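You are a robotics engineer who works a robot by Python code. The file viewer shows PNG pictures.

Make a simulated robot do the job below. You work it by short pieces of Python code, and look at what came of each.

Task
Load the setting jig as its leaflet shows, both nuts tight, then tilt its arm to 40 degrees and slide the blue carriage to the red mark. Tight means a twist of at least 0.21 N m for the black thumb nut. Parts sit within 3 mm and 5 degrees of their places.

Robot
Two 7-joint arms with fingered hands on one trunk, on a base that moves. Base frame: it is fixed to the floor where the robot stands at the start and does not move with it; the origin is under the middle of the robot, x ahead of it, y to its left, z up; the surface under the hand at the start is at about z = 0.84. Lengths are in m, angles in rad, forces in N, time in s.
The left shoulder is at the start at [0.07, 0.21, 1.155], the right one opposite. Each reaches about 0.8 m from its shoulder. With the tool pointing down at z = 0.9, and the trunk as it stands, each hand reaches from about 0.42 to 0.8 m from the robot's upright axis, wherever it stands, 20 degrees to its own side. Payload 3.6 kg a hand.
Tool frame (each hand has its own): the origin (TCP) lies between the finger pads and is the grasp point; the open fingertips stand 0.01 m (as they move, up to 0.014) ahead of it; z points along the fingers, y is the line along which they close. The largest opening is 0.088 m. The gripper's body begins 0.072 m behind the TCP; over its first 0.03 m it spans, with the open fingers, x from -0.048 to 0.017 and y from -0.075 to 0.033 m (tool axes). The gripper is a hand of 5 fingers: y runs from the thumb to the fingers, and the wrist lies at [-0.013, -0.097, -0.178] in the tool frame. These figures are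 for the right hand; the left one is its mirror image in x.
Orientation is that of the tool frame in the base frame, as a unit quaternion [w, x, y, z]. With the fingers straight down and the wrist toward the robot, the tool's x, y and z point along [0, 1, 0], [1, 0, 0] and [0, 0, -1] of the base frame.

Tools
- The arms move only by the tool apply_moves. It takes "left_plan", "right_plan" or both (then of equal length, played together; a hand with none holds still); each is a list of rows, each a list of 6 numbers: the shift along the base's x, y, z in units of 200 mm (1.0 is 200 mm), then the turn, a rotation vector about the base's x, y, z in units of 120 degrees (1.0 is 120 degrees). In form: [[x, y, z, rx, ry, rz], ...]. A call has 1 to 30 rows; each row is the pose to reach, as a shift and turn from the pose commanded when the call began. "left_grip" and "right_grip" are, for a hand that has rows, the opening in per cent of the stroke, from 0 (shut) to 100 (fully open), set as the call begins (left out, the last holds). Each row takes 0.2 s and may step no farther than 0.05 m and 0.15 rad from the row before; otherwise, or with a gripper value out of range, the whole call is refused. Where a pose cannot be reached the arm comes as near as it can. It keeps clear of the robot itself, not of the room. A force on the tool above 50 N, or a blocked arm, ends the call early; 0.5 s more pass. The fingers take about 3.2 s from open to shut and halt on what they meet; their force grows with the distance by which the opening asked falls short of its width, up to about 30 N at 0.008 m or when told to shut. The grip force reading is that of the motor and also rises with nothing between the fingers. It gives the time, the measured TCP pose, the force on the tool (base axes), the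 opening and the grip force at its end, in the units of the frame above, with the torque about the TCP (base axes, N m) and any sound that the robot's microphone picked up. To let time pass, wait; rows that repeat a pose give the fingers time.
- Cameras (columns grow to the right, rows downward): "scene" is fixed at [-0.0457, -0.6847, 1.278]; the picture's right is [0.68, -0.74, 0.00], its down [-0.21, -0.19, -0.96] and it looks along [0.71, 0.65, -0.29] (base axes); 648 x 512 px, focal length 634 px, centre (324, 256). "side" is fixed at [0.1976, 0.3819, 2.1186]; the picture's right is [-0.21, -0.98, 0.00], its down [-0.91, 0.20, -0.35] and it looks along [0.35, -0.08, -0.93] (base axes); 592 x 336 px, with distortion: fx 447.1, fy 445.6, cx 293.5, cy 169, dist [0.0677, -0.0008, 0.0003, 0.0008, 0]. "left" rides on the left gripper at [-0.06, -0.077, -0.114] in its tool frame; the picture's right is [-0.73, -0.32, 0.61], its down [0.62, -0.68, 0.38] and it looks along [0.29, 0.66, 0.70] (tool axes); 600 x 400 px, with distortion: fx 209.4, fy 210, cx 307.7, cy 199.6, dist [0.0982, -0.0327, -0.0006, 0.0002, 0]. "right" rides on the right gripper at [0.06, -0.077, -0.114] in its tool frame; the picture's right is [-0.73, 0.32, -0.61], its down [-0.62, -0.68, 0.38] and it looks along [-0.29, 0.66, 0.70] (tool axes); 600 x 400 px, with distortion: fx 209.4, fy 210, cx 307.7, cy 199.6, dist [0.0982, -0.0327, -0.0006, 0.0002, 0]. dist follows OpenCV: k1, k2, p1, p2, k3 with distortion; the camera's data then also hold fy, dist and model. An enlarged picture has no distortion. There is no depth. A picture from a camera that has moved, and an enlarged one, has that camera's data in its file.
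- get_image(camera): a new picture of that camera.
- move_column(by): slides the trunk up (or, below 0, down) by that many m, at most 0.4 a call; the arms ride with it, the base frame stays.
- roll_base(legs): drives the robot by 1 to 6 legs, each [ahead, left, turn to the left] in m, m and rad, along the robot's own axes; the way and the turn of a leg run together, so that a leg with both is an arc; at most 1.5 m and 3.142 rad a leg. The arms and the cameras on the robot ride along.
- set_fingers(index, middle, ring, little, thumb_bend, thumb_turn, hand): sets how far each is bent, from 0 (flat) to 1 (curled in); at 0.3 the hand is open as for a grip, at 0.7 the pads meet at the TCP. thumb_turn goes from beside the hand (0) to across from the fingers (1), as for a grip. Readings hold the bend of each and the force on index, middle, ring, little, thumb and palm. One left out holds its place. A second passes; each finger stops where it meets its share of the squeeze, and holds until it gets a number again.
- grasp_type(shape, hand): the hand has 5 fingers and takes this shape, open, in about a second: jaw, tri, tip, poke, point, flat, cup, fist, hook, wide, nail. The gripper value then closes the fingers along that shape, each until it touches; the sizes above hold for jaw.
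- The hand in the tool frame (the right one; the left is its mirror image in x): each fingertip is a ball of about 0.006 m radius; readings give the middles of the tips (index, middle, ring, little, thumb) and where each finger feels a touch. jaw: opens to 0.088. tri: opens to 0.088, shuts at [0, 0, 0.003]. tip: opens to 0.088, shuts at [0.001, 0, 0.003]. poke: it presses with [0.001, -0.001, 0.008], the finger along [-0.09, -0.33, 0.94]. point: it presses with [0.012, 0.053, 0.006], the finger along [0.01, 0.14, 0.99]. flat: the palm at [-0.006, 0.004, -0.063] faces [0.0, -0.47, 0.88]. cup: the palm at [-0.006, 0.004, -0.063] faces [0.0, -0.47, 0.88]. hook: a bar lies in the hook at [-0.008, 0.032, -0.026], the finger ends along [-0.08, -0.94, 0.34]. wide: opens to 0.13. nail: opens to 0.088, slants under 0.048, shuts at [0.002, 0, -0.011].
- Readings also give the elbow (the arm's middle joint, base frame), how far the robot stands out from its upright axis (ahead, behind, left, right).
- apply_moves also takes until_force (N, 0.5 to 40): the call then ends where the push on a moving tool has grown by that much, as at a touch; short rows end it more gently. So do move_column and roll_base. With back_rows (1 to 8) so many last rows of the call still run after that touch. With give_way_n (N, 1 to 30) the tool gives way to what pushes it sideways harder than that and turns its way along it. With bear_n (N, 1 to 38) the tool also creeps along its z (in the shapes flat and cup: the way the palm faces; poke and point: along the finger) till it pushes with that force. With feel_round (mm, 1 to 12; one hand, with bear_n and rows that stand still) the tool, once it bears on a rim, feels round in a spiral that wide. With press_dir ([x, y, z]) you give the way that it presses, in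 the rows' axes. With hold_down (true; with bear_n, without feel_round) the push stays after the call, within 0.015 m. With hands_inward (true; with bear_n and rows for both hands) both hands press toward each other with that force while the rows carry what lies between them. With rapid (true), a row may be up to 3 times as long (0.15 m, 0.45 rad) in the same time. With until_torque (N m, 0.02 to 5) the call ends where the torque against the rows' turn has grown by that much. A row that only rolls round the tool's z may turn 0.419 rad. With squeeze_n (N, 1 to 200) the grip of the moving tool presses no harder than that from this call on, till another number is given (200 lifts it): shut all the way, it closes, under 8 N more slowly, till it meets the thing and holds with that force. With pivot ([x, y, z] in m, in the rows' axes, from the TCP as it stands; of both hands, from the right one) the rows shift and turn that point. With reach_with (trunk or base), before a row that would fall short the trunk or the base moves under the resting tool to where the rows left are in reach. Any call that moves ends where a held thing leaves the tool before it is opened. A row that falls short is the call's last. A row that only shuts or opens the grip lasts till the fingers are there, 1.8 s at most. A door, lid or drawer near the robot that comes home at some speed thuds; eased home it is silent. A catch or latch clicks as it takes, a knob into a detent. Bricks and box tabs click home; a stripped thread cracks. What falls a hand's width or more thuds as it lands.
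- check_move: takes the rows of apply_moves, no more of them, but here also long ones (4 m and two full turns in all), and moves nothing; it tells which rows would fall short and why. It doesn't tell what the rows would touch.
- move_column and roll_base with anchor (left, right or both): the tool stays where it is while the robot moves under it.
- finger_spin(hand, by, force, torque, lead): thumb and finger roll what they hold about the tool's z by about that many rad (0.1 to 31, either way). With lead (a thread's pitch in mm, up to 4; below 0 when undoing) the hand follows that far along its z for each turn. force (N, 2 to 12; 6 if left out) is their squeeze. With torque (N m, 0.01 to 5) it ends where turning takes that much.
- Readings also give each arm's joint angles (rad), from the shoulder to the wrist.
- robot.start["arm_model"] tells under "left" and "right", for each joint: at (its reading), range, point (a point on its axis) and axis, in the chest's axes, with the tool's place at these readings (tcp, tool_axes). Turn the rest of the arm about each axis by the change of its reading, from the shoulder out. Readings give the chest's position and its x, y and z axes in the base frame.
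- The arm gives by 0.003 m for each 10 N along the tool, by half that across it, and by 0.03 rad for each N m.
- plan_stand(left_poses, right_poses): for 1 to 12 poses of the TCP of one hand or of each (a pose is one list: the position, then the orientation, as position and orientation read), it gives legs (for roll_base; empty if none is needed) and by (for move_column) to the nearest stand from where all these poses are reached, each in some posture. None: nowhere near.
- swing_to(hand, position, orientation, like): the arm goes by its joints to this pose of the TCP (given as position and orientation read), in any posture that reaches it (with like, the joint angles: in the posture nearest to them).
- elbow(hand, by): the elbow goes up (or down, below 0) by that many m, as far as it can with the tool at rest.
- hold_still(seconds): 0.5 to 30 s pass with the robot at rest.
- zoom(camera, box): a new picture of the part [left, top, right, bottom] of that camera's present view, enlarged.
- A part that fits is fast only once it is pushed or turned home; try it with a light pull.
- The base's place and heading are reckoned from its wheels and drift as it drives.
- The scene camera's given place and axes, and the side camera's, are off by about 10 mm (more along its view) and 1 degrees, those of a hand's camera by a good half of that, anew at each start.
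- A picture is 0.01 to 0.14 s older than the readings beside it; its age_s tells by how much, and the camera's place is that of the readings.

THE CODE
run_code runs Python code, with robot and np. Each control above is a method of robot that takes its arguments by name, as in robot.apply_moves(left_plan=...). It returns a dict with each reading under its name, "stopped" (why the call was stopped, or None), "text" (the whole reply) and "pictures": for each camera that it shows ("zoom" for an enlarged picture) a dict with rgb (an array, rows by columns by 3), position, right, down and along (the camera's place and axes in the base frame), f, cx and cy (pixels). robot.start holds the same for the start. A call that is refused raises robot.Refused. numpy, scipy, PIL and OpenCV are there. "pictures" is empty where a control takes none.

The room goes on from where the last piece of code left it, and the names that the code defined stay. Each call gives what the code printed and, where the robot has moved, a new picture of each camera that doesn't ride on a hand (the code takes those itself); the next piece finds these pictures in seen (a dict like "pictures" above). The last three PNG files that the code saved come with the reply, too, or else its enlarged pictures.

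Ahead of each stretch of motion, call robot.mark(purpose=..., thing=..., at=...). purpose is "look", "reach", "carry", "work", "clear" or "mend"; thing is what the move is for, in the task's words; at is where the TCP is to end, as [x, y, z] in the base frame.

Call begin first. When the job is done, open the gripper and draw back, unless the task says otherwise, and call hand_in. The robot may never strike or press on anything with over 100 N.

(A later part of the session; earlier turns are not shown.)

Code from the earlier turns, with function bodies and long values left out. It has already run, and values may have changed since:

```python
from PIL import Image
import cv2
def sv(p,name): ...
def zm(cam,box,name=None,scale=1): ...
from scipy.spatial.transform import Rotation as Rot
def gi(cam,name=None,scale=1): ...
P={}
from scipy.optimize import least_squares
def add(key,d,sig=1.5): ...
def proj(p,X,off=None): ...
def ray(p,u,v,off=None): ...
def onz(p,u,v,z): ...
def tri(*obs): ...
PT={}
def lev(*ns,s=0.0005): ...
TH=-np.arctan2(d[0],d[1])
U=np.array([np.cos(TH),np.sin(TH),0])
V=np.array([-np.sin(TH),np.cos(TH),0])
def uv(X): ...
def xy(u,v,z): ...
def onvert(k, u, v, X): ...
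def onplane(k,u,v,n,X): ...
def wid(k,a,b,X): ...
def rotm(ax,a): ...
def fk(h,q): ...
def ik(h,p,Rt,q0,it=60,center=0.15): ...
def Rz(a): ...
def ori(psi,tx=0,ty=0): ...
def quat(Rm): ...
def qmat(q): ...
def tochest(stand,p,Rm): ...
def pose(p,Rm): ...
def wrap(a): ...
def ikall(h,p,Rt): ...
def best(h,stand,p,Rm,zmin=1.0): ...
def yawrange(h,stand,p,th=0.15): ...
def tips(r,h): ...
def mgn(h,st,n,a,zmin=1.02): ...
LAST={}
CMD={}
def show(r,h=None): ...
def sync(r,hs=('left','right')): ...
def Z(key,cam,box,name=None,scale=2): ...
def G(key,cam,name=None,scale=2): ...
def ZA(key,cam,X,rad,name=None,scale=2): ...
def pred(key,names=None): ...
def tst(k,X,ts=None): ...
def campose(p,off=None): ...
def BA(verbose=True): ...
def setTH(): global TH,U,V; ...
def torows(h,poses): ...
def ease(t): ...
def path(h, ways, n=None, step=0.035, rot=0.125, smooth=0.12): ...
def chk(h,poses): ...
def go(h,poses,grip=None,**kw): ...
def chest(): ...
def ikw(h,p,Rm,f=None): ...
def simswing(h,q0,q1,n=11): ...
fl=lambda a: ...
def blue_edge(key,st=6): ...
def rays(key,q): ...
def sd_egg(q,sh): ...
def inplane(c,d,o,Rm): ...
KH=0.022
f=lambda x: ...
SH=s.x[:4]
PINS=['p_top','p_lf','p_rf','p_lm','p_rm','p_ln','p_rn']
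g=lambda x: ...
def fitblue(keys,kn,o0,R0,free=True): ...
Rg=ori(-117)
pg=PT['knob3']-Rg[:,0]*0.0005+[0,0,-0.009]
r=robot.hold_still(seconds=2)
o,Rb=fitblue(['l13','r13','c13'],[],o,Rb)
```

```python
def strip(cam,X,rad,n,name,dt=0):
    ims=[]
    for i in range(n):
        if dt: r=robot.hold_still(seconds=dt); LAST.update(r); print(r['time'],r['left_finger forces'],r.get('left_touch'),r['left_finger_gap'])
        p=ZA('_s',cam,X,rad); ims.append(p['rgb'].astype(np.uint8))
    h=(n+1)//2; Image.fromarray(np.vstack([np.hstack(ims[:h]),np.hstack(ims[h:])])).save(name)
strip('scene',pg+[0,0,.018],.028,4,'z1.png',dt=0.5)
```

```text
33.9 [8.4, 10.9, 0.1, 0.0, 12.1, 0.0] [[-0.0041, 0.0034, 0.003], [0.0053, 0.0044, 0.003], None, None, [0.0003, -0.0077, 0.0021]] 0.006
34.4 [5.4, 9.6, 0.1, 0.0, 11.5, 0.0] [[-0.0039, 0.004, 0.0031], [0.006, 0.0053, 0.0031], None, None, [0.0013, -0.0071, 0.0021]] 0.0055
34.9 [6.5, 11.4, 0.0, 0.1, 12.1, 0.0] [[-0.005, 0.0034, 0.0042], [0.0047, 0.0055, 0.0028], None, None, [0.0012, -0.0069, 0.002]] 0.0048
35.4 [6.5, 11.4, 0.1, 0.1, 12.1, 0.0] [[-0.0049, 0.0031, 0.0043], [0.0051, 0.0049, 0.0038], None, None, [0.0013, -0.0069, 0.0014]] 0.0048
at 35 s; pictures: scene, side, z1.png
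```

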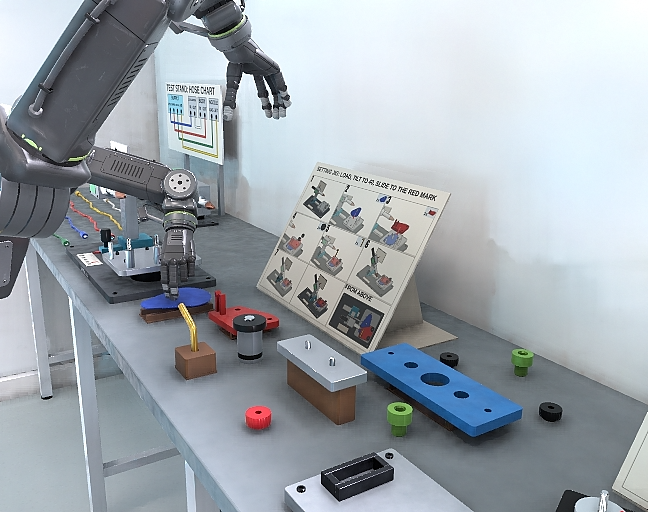

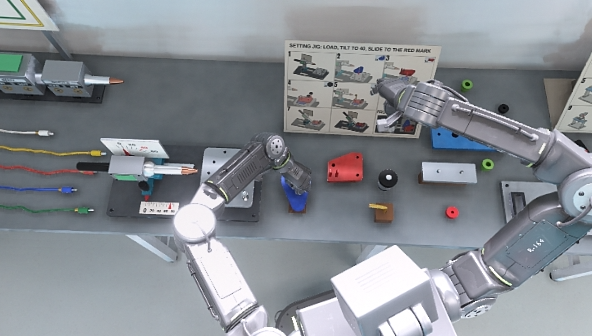

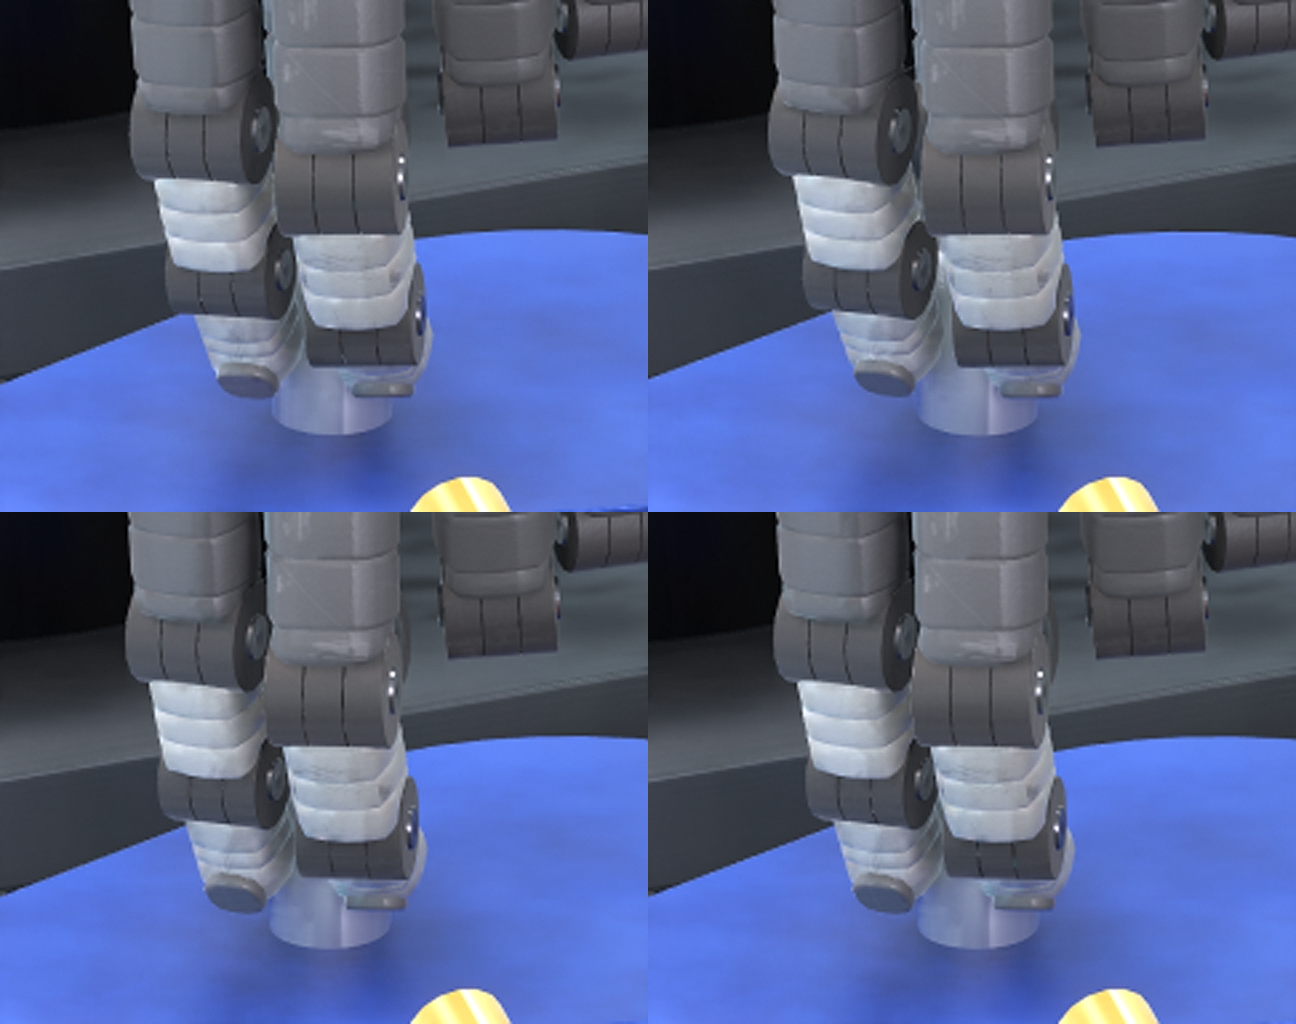

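```python
def hp(h): return np.array(LAST[h+'_position']),qmat(LAST[h+'_orientation'])
def rel(h,o,Ro): p,Rm=hp(h); return Ro.T@(p-o),Ro.T@Rm
def hand_for(rl,o,Ro): return o+Ro@rl[0],Ro@rl[1]
pq=np.array([PT[n] for n in PINS]); s=least_squares(g,[*xy(.532,.654,0)[:2],0,.005]); BJ=np.array([s.x[0],s.x[1],pq[:,2].mean()-0.006]); print('target',uv(BJ),np.degrees(s.x[2]),s.x[3],s.fun)
rl=rel('left',o,Rb); Y=lambda a:Rz(TH+np.radians(a))
ways=[hand_for(rl,xy(.505,.45,.95),Y(240)),hand_for(rl,xy(.52,.52,.992),Y(305)),hand_for(rl,xy(.535,.63,.99),Y(359.6)),hand_for(rl,xy(.536,.6545,.965),Y(359.6)),hand_for(rl,xy(.536,.6545,.924),Y(359.6))]
pl=path('left',ways,n=30,step=0.022,rot=0.125)
rw=np.array(torows('left',pl)); print(np.linalg.norm(np.diff(rw[:,:3],axis=0),axis=1).max()*.2,max(Rot.from_matrix(b[1]@a[1].T).magnitude() for a,b in zip(pl,pl[1:])))
t=robot.check_move(left_plan=torows('left',pl))['text']; print(t)
if 'every row' in t:
    robot.mark(purpose='carry',thing='blue plate',at=fl(hand_for(rl,BJ,Y(0))[0]))
    r=go('left',pl); print(r['left_fingertips'])
    oo=xy(.536,.6545,.924)
    ZA('l14','left',oo,.08,'z1.png'); ZA('c14','scene',oo,.065,'z2.png'); ZA('s14','side',oo,.09,'z3.png'); ZA('r14','right',oo,.09)
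    o,Rb=fitblue(['l14','s14','c14'],[],oo,Y(0))
```

```text
target [0.5325 0.6545 0.9029] -0.7271653747470349 0.003944786486693706 [-0.5231  0.3079  0.1589  0.019   0.384  -0.0175 -0.3291]
0.019631553447615233 0.11992432368642199
every row is in reach
left fingertips at the last pose, as now bent (base frame): [[0.699, 0.485, 0.934], [0.691, 0.499, 0.936], [0.675, 0.497, 0.995], [0.669, 0.503, 1.0], [0.681, 0.482, 0.936]]
t 42.0 stopped: None
left uvz [0.5363 0.6521 0.9383] psi 52.0 z [-0.0361  0.1049 -0.9938] F [-0.4 -0.6 -1.5] T [-0.03 -0.02 -0.02] gap 0.0055 gf 13.6 [5.9, 10.6, 0.0, 0.0, 13.4, 0.0]
  q [1.99, 0.553, -2.292, 1.784, 1.105, -1.248, 1.874]
  | left_touch: [[-0.0056, 0.0036, 0.0035], [0.0041, 0.0041, 0.0045], -, -, [-0.0011, -0.008, 0.002]]
  | left joints allow a turn about the tool's z of: [1.047, -0.873]
  err mm [-0.6 -0.5  0.1]
[[-0.0072, 0.0059, 0.0036], [0.0055, 0.0073, 0.0033], [0.0204, -0.003, -0.0554], [0.031, -0.0044, -0.0592], [-0.0019, -0.0118, 0.0021]]
plate [0.5345 0.6502 0.9235] yaw 3.107765225094101 normal [-0.0178 -0.0539  0.9984] med 0.7517673365989731
at 42 s; pictures: scene, side, z1.png, z2.png, z3.png
```

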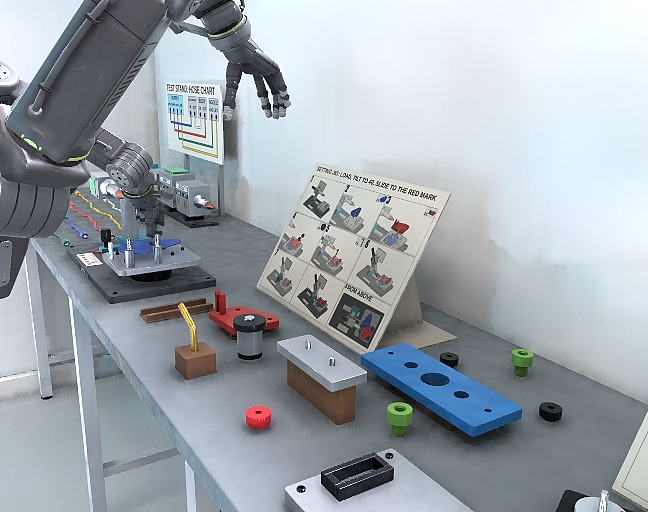

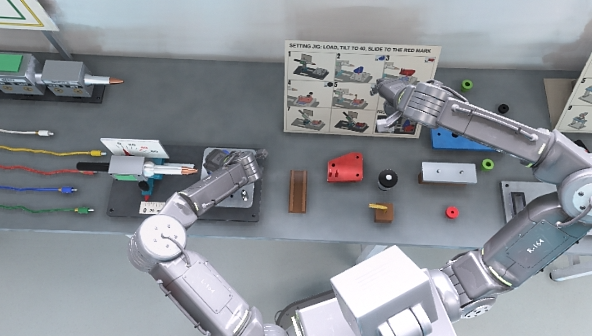

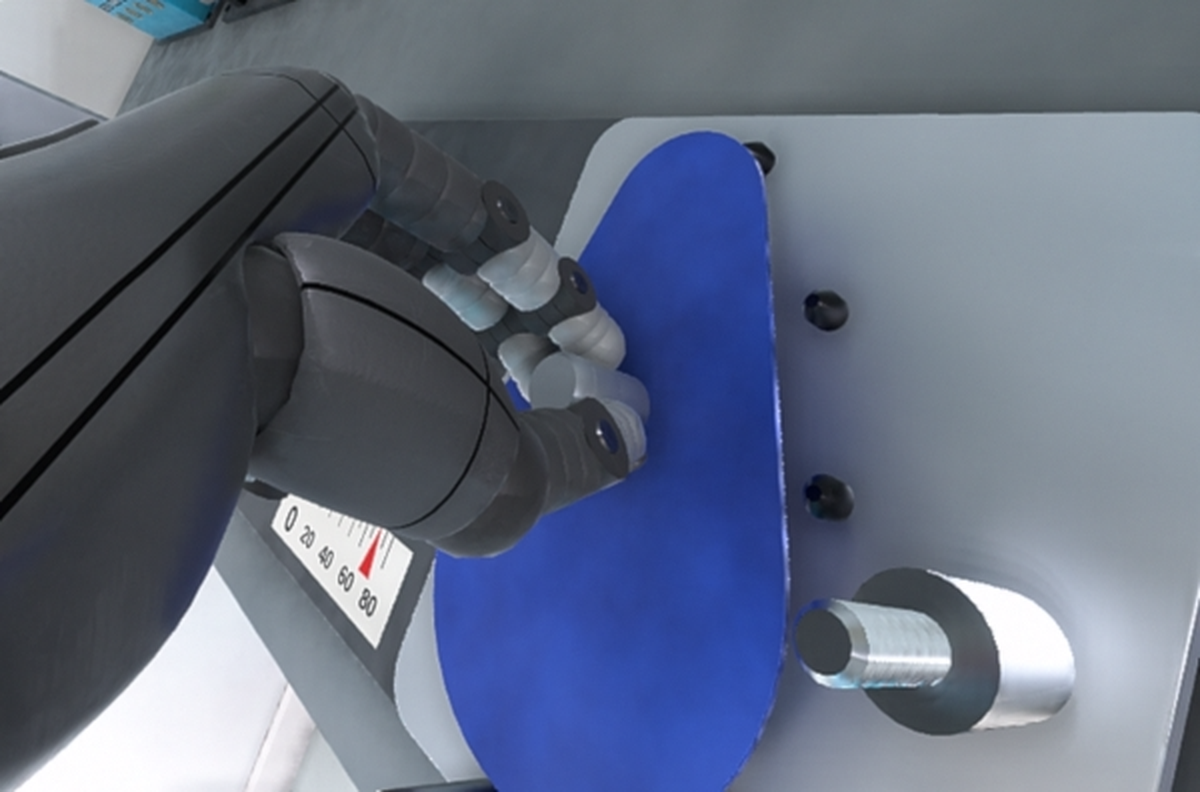

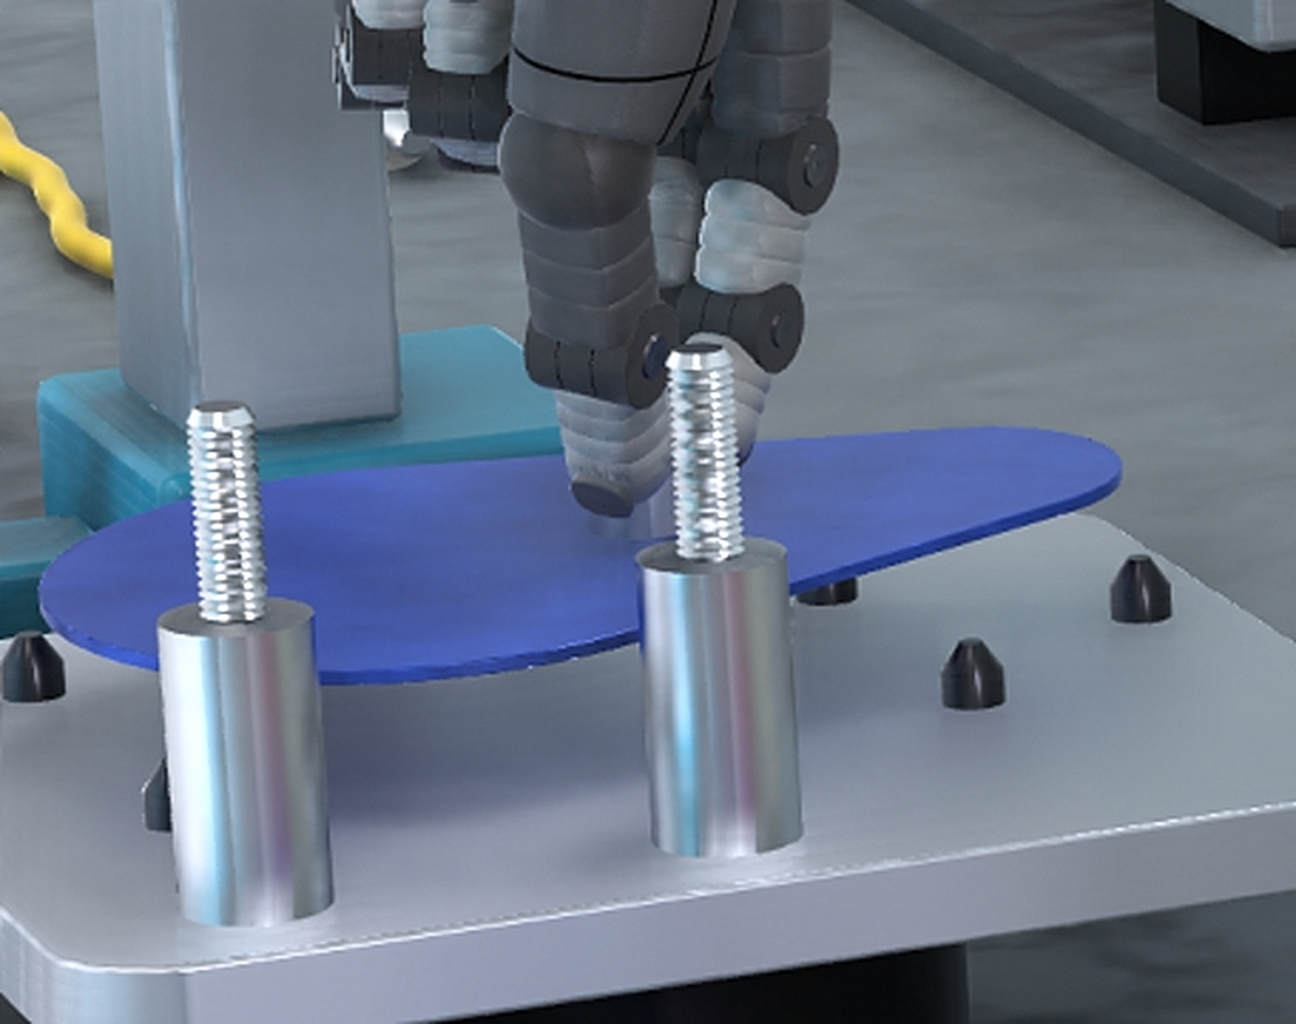

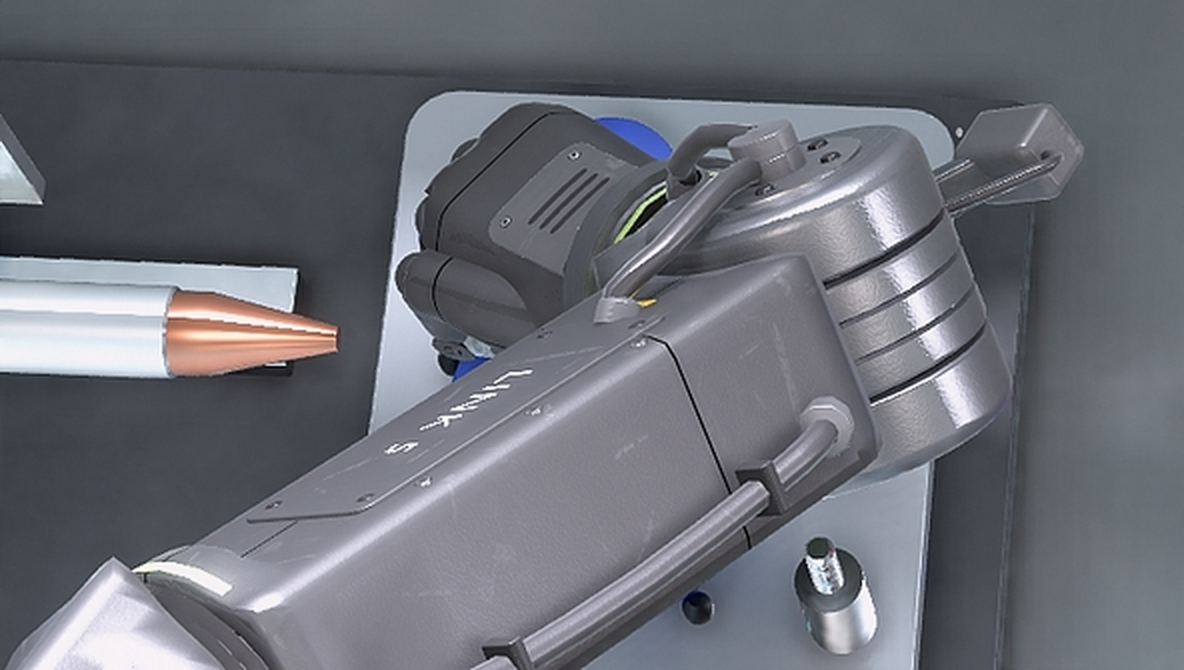

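```python
pred('l14',['p_rf','p_rm','studF','sc_nr','sc_fr','sc_nl']); pred('c14',['studF','studN','p_rf','p_top','p_ln'])
add('l14',dict(p_rf=(811,301),p_rm=(813,491),studF=(823,642),sc_nr=(376,648),sc_fr=(413,553),sc_nl=(271,526)),2)
add('c14',dict(studF=(698,346),studN=(220,405),p_rf=(970,640),p_top=(1139,557),p_ln=(30,634)),2)
BA(['studF','studN','p_rf','p_rm'])
TK=0.002
def sil(c,d,o,Rm,sh): return np.minimum(sd_egg(inplane(c,d,o,Rm),sh),sd_egg(inplane(c,d,o-Rm[:,2]*TK,Rm),sh))
rs=[rays(kk,blue_edge(kk)) for kk in('l_blue','l2_blue','l1_blue')]
s=least_squares(lambda x:np.concatenate([sil(c,d,PT['knob']-[0,0,KH],Rz(TH+x[4]),x[:4]) for c,d in rs])*1000,[*SH,np.pi],loss='cauchy',f_scale=0.4); SH=s.x[:4]; print(SH,np.median(np.abs(s.fun)))
pq=np.array([PT[n] for n in PINS]); s=least_squares(g,[*xy(.532,.654,0)[:2],0,.005]); BJ=np.array([s.x[0],s.x[1],pq[:,2].mean()-0.006]); print('target',uv(BJ),np.degrees(s.x[2]),s.x[3],s.fun)
def egg():
    a1,r1,a2,r2=SH; b=np.arccos((r1-r2)/(a1+a2)); t=np.linspace(-b,b,30); t2=np.linspace(b,2*np.pi-b,50)
    return np.r_[np.c_[a2+r2*np.cos(t),r2*np.sin(t),0*t],np.c_[-a1+r1*np.cos(t2),r1*np.sin(t2),0*t2]]
def overlay(key,curves,name):
    im=cv2.resize(P[key]['rgb'].astype(np.uint8),None,fx=2,fy=2,interpolation=cv2.INTER_CUBIC)
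    for c in curves: cv2.polylines(im,[((proj(key,c)-0.5)*16).astype(np.int32)],True,(0,255,0),1,cv2.LINE_AA,4)
    Image.fromarray(im).save(name)
def fitblue(keys,o0,R0):
    rs=[rays(kk,blue_edge(kk)) for kk in keys]
    def mk(x): return o0+x[:3],Rot.from_rotvec(x[3:]).as_matrix()@R0
    def f(x):
        o,Rm=mk(x); return np.concatenate([sil(c,d,o,Rm,SH)*1000 for c,d in rs])
    x=np.zeros(6)
    for fs in(3,1.2,0.5): s=least_squares(f,x,loss='cauchy',f_scale=fs,x_scale=[.001]*3+[.02]*3); x=s.x
    o,Rm=mk(x); print(keys,'plate',uv(o),'yaw',np.degrees(np.arctan2(Rm[:,0]@V,Rm[:,0]@U)).round(1),'normal',uv(Rm[:,2]),'med',np.median(np.abs(s.fun)).round(2)); return o,Rm
fitblue(['l14'],o,Rb)
o,Rb=fitblue(['l14','s14','c14','r14'],o,Rb)
overlay('l14',[egg()@Rb.T+o],'z1.png'); overlay('c14',[egg()@Rb.T+o],'z2.png'); overlay('r14',[egg()@Rb.T+o],'z3.png')
```

```text
l14 {'p_rf': (808, 312), 'p_rm': (810, 504), 'studF': (813, 664), 'sc_nr': (372, 654), 'sc_fr': (409, 557), 'sc_nl': (267, 528)}
c14 {'studF': (699, 348), 'studN': (222, 406), 'p_rf': (972, 642), 'p_top': (1138, 557), 'p_ln': (29, 634)}
scene [ 0.0004 -0.0061 -0.0177  0.0098  0.0079 -0.0141] [0.0015 0.0014 0.0018]
side [-0.0047  0.0032  0.0004  0.0062  0.0028  0.0087] [0.0025 0.0024 0.0013]
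left [-0.0072 -0.0008  0.0007  0.0106  0.0025 -0.0055] [0.0004 0.0003 0.0005]
right [ 0.0048  0.0028 -0.0102  0.0008  0.0029 -0.0083] [0.0012 0.0017 0.0009]
TS [array([ 0.0019,  0.0042, -0.0018])] cost 67.7 423 186
[]
studF [0.5229 0.5825 0.9627] [0.0002 0.0003 0.0006]
studN [0.465  0.5828 0.9626] [0.0002 0.0003 0.0005]
p_rf [0.5696 0.6258 0.9087] [0.0003 0.0004 0.0006]
p_rm [0.5348 0.6145 0.9076] [0.0004 0.0004 0.0012]
[0.0318 0.0441 0.0452 0.0196] 0.22229480942628949
target [0.5339 0.6547 0.902 ] -0.6948740930424728 0.004263239375529817 [-0.5812  0.3067  0.2248  0.1255  0.3055 -0.1191 -0.2622]
['l14'] plate [0.5355 0.6513 0.9224] yaw 3.3 normal [-0.0247 -0.0377  0.999 ] med 0.27
['l14', 's14', 'c14', 'r14'] plate [0.5353 0.6507 0.9229] yaw 3.8 normal [-0.015  -0.0299  0.9994] med 0.64
at 42 s; pictures: z1.png, z2.png, z3.png
```

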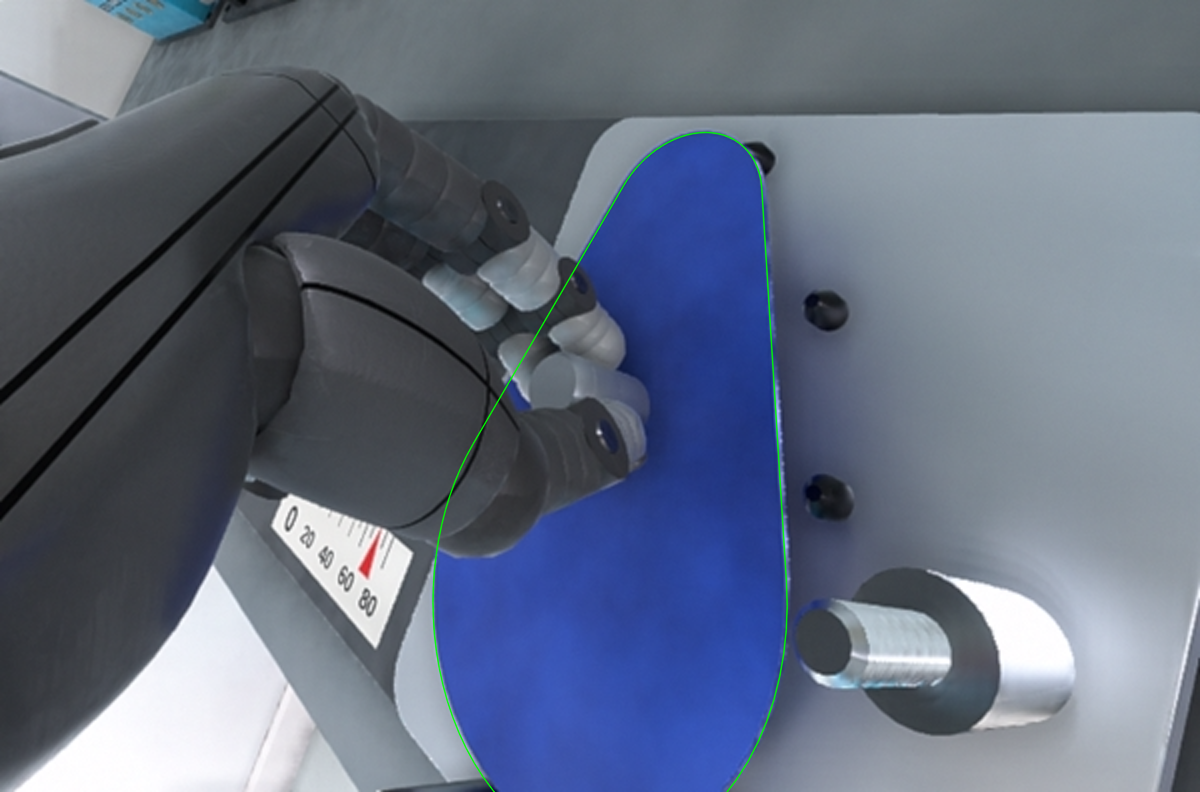

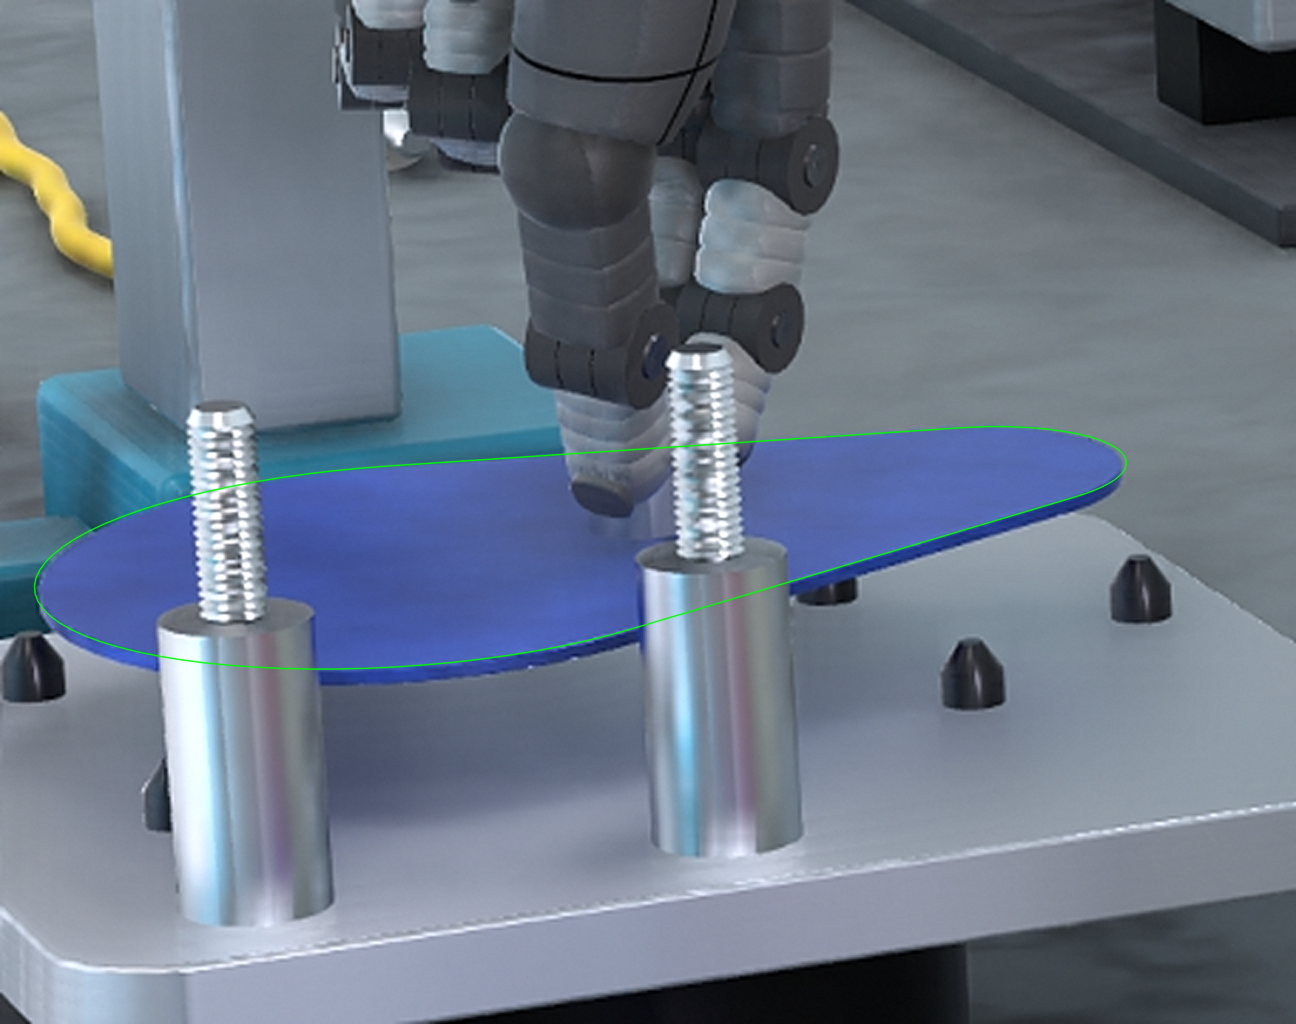

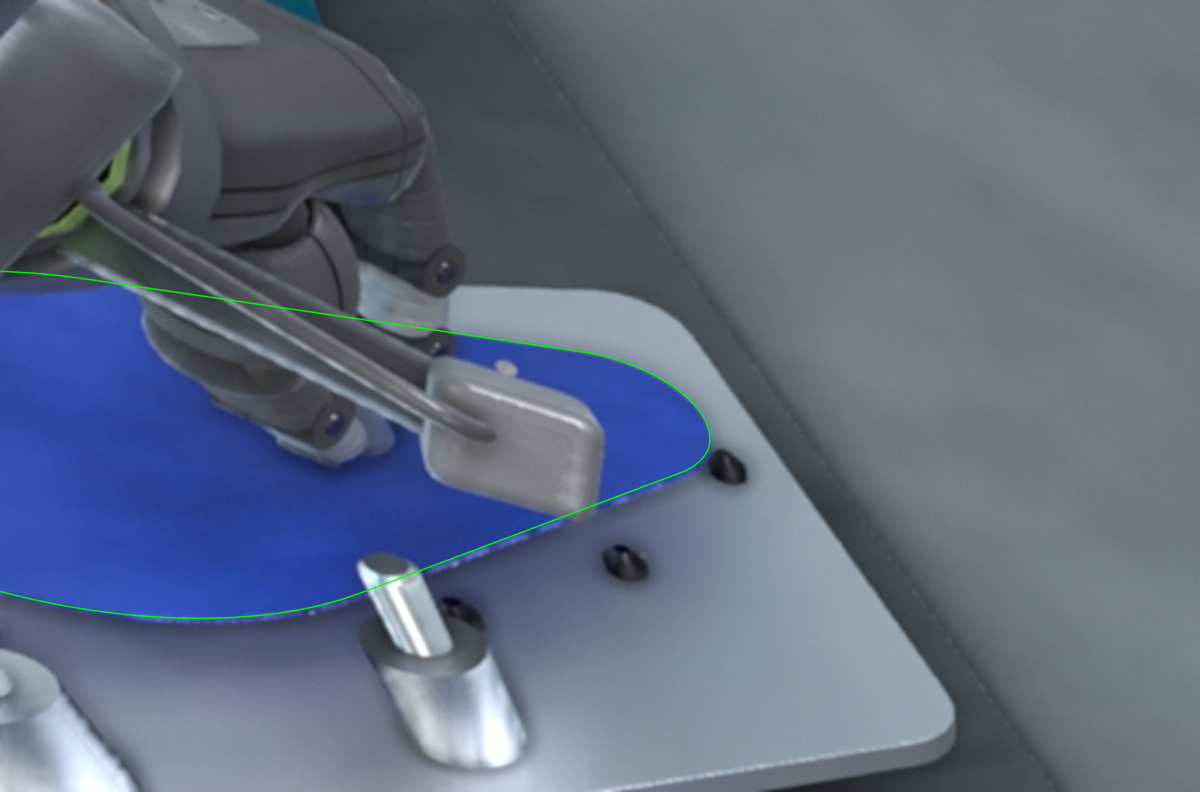

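```python
def relc(h,o,Ro): p,Rm=CMD[h]; return Ro.T@(p-o),Ro.T@Rm
rl=relc('left',o,Rb); RJ=Y(-0.5)
pl=path('left',[hand_for(rl,BJ+[0,0,0.014],RJ)],n=3)+[hand_for(rl,BJ+[0,0,d],RJ) for d in(0.012,0.009,0.006,0.0035,0.0015,0,-0.001)]
r=go('left',pl,until_force=3.5)
ZA('l15','left',BJ,.08,'z1.png'); ZA('c15','scene',BJ,.065,'z2.png'); ZA('r15','right',BJ,.09,'z3.png')
o,Rb=fitblue(['l15','c15','r15'],BJ,RJ)
```

```text
t 44.3 stopped: None
left uvz [0.5358 0.6566 0.9169] psi 47.9 z [-0.0498  0.0755 -0.9959] F [1.  0.5 0.6] T [-0.01 -0.    0.01] gap 0.0052 gf 14.8 [4.4, 12.4, 0.0, 0.1, 14.2, 0.0]
  q [1.95, 0.586, -2.297, 1.775, 1.068, -1.173, 1.812]
  | left_touch: [[-0.0053, 0.003, 0.0036], [0.0036, 0.0046, 0.0053], -, -, [-0.0015, -0.0082, 0.0025]]
  | left joints allow a turn about the tool's z of: [0.873, -0.873]
  err mm [-0.2 -0.4  0.7]
['l15', 'c15', 'r15'] plate [0.5333 0.6555 0.9026] yaw -1.5 normal [0.002  0.0086 1.    ] med 0.99
at 44 s; pictures: scene, side, z1.png, z2.png, z3.png
```

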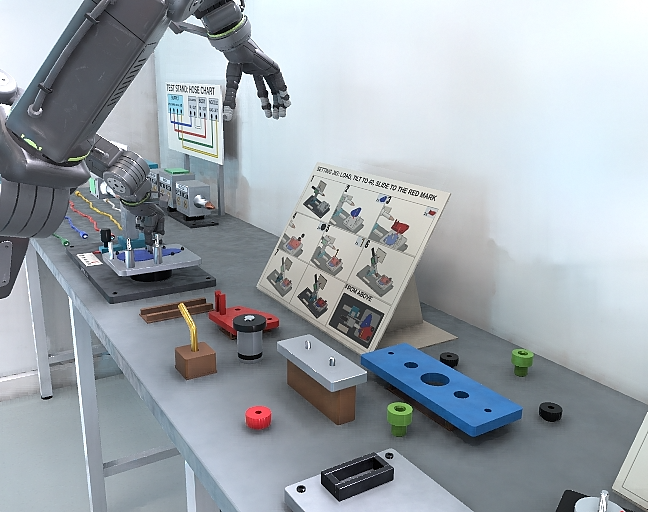

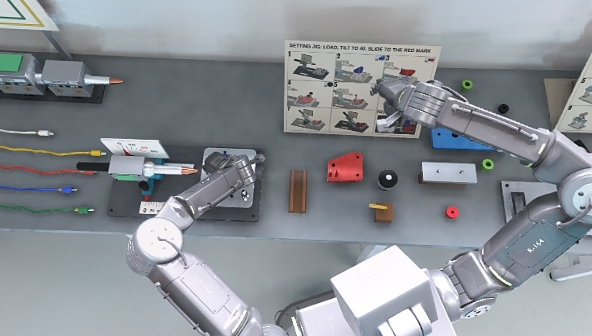

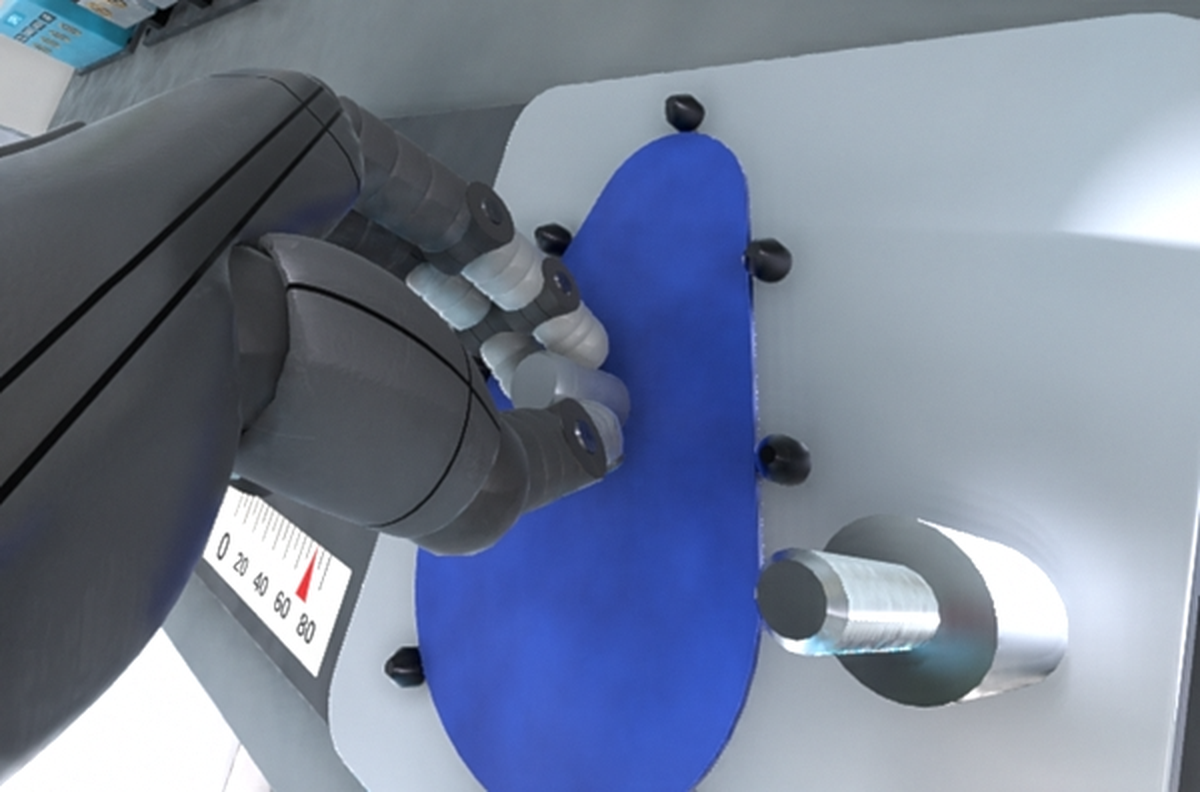

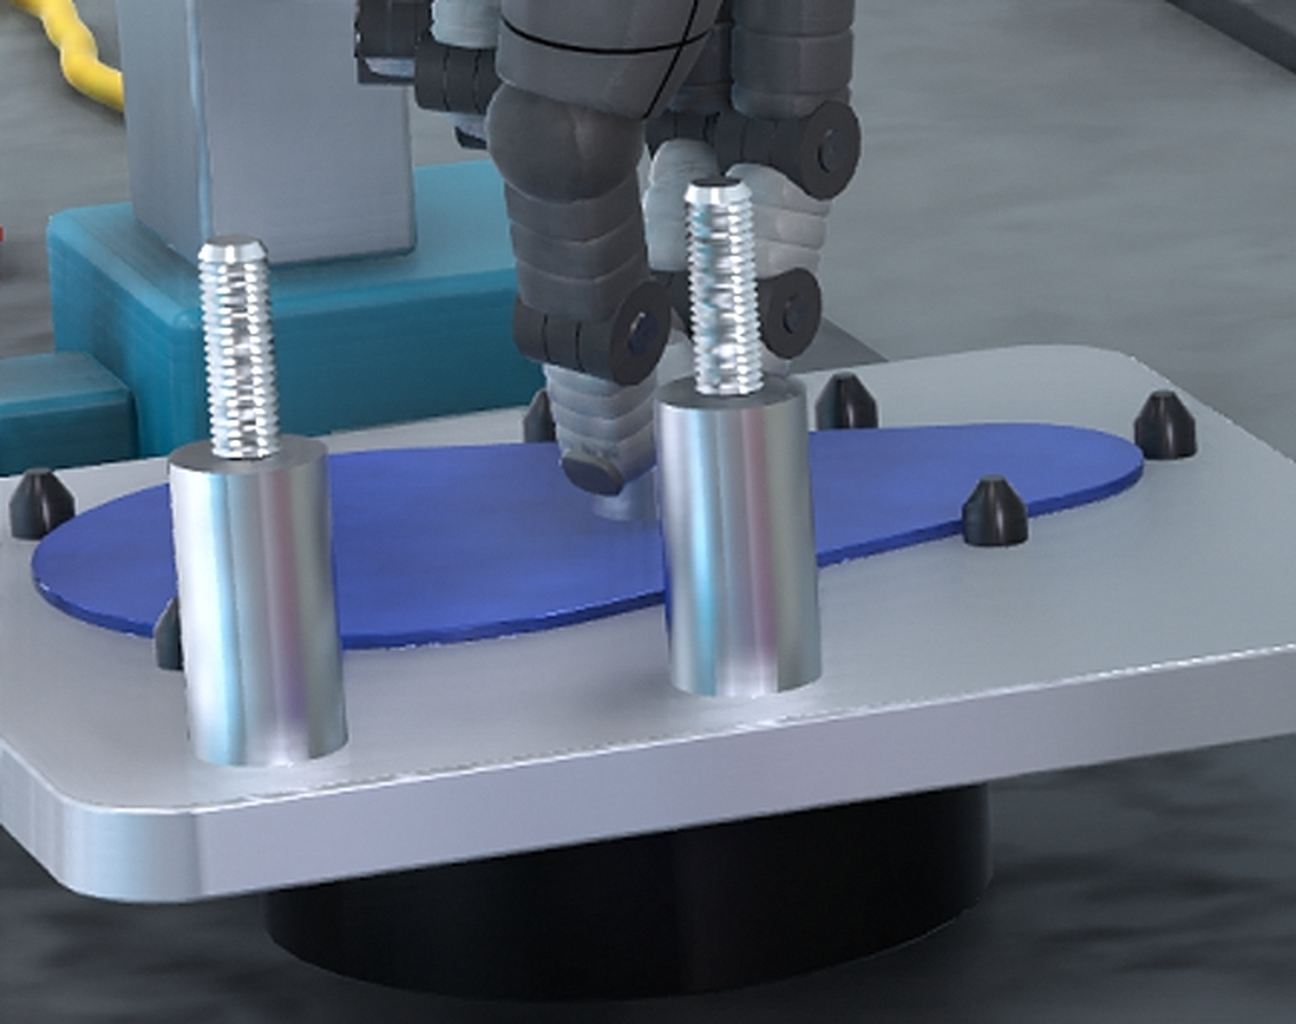

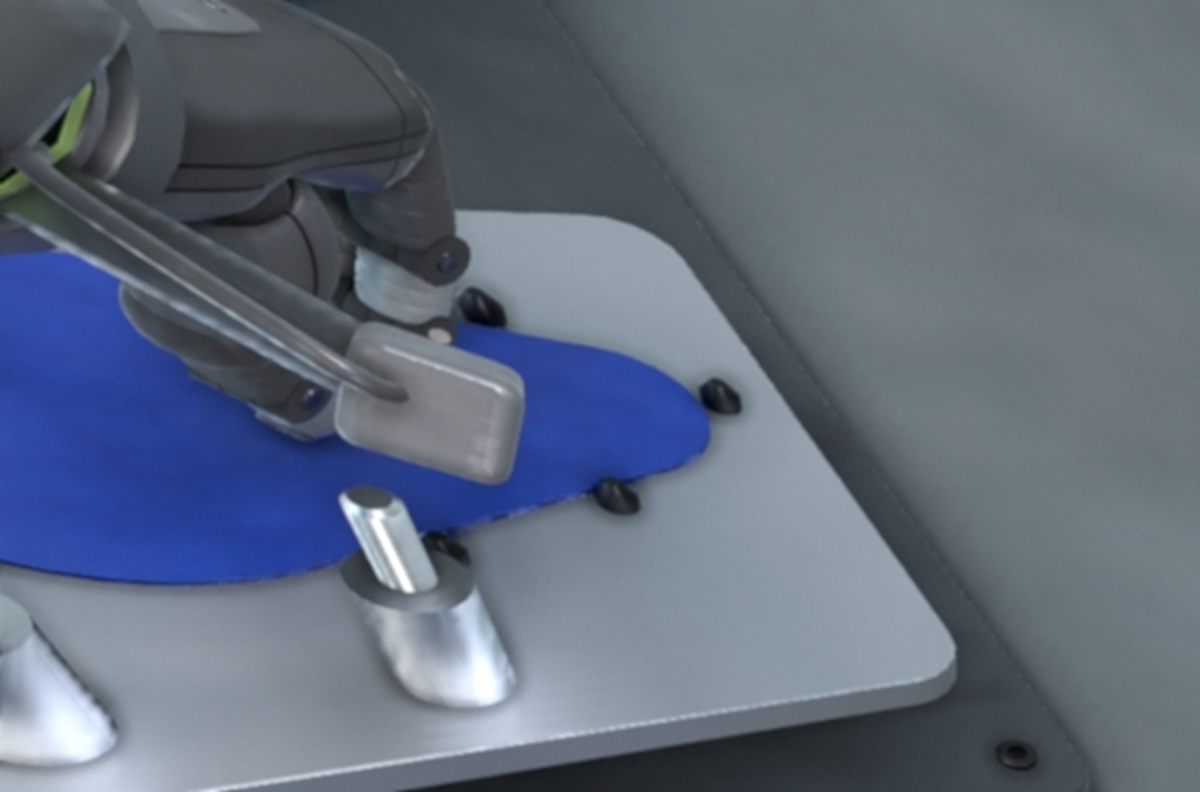

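```python
OL=np.array([onz('l_red',*q,PT['hF'][2]) for q in [(253,440),(540,147),(680,82),(718,80),(745,100),(935,400),(933,437),(900,462),(390,707),(365,695)]])
q=uv(OL)[:,:2]; x_,y_=q.T; cr=x_*np.roll(y_,-1)-np.roll(x_,-1)*y_; A=cr.sum()/2; cen=np.array([((x_+np.roll(x_,-1))*cr).sum(),((y_+np.roll(y_,-1))*cr).sum()])/(6*A)
hT=uv(PT['hT']); vf=2*.008*.006*.039; cen=(cen*abs(A)*.012+vf*(hT[:2]-[.034,0]))/(abs(A)*.012+vf); print(q,cen,abs(A)*.012*1e6)
Rg=ori(16); c0=xy(cen[0],cen[1],PT['hF'][2]-0.0045)-Rg[:,0]*0.004
t=(OL-c0)@Rg; yf=np.interp(0.004,[t[1,0],t[0,0]],[t[1,1],t[0,1]]); yn=np.interp(0,[t[7,0],t[8,0]],[t[7,1],t[8,1]]); print(yf,yn,yf-yn)
pg=c0+Rg[:,1]*(yf+yn)/2; print(uv(pg))
p0,R0=CMD['left']
robot.mark(purpose='clear',thing='blue plate',at=fl(p0+[0,0,.07]))
r=go('left',[CMD['left']],grip=32)
pl=path('left',[(p0+[0,0,0.03],R0),(p0+[0,0,0.078]-V*0.005,R0),(xy(.55,.53,0.995),ori(35)),(xy(.575,.38,0.945),ori(20)),(pg+[0,0,0.065],Rg)],step=0.03)
t=robot.check_move(left_plan=torows('left',pl+[(pg,Rg)]))['text']; print(len(pl),t)
if 'every row' in t:
    robot.mark(purpose='reach',thing='red plate',at=fl(pg))
    r=go('left',pl)
    r=robot.grasp_type(shape='wide',hand='left'); show(r,'left'); print(r['left_fingertips'])
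    ZA('s16','side',BJ,.09,'z1.png'); ZA('l16','left',pg,.07,'z2.png'); pred('l16',['hF','hN','hT'])
```

```text
[[0.5977 0.3466]
 [0.6313 0.277 ]
 [0.631  0.2512]
 [0.6278 0.2458]
 [0.6214 0.2439]
 [0.5511 0.2445]
 [0.545  0.2477]
 [0.5429 0.2538]
 [0.5348 0.3439]
 [0.5388 0.347 ]] [0.5793 0.2941] 98.72825992492812
0.039978286430374835 -0.04131527132540957 0.0812935577557844
[0.5797 0.2901 0.8626]
t 46.0 stopped: None
left uvz [0.5346 0.658  0.9172] psi 47.9 z [-0.0498  0.0755 -0.9959] F [ 0.2 -0.   0.2] T [-0.    0.01 -0.01] gap 0.0292 gf 0.0 [0.0, 0.0, 0.1, 0.0, 0.0, 0.0]
  q [1.948, 0.586, -2.297, 1.772, 1.068, -1.169, 1.81]
  | left_mean force: [0.08, -0.08, 0.42]
  | right_mean force: [0.09, -0.06, 0.04]
  | left joints allow a turn about the tool's z of: [0.873, -0.873]
  err mm [-1.4  1.1  1. ]
18 every row is in reach
left fingertips at the last pose, as now bent (base frame): [[0.656, 0.12, 0.86], [0.656, 0.134, 0.86], [0.63, 0.147, 0.91], [0.628, 0.157, 0.916], [0.615, 0.126, 0.861]]
t 51.0 stopped: None
left uvz [0.5812 0.2898 0.9279] psi 15.9 z [-0.0015  0.0054 -1.    ] F [0.4 0.5 0.4] T [ 0.01 -0.02  0.04] gap 0.0292 gf 0.0 [0.0, 0.0, 0.1, 0.0, 0.0, 0.1]
  q [1.73, -0.101, -1.899, 1.546, 1.065, -1.276, 1.733]
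  | left joints allow a turn about the tool's z of: [2.269, -0.524]
  err mm [ 1.4 -0.3  0.3]
t 51.9 stopped: None
left uvz [0.581  0.2897 0.9281] psi 15.9 z [-0.0015  0.0054 -1.    ] F [ 0.5  0.8 -0.2] T [-0.01  0.01  0.  ] gap 0.1286 gf 0.1 [0.0, 0.1, 0.0, 0.0, 0.1, 0.0]
  q [1.73, -0.099, -1.899, 1.546, 1.065, -1.276, 1.733]
[[-0.0046, 0.0689, -0.0112], [0.0091, 0.069, -0.0091], [0.0223, 0.0619, -0.0086], [0.039, 0.0583, -0.0224], [0.0013, -0.0705, -0.0109]]
l16 {'hF': (705, 165), 'hN': (810, 477), 'hT': (418, 418)}
at 52 s; pictures: scene, side, z1.png, z2.png
```

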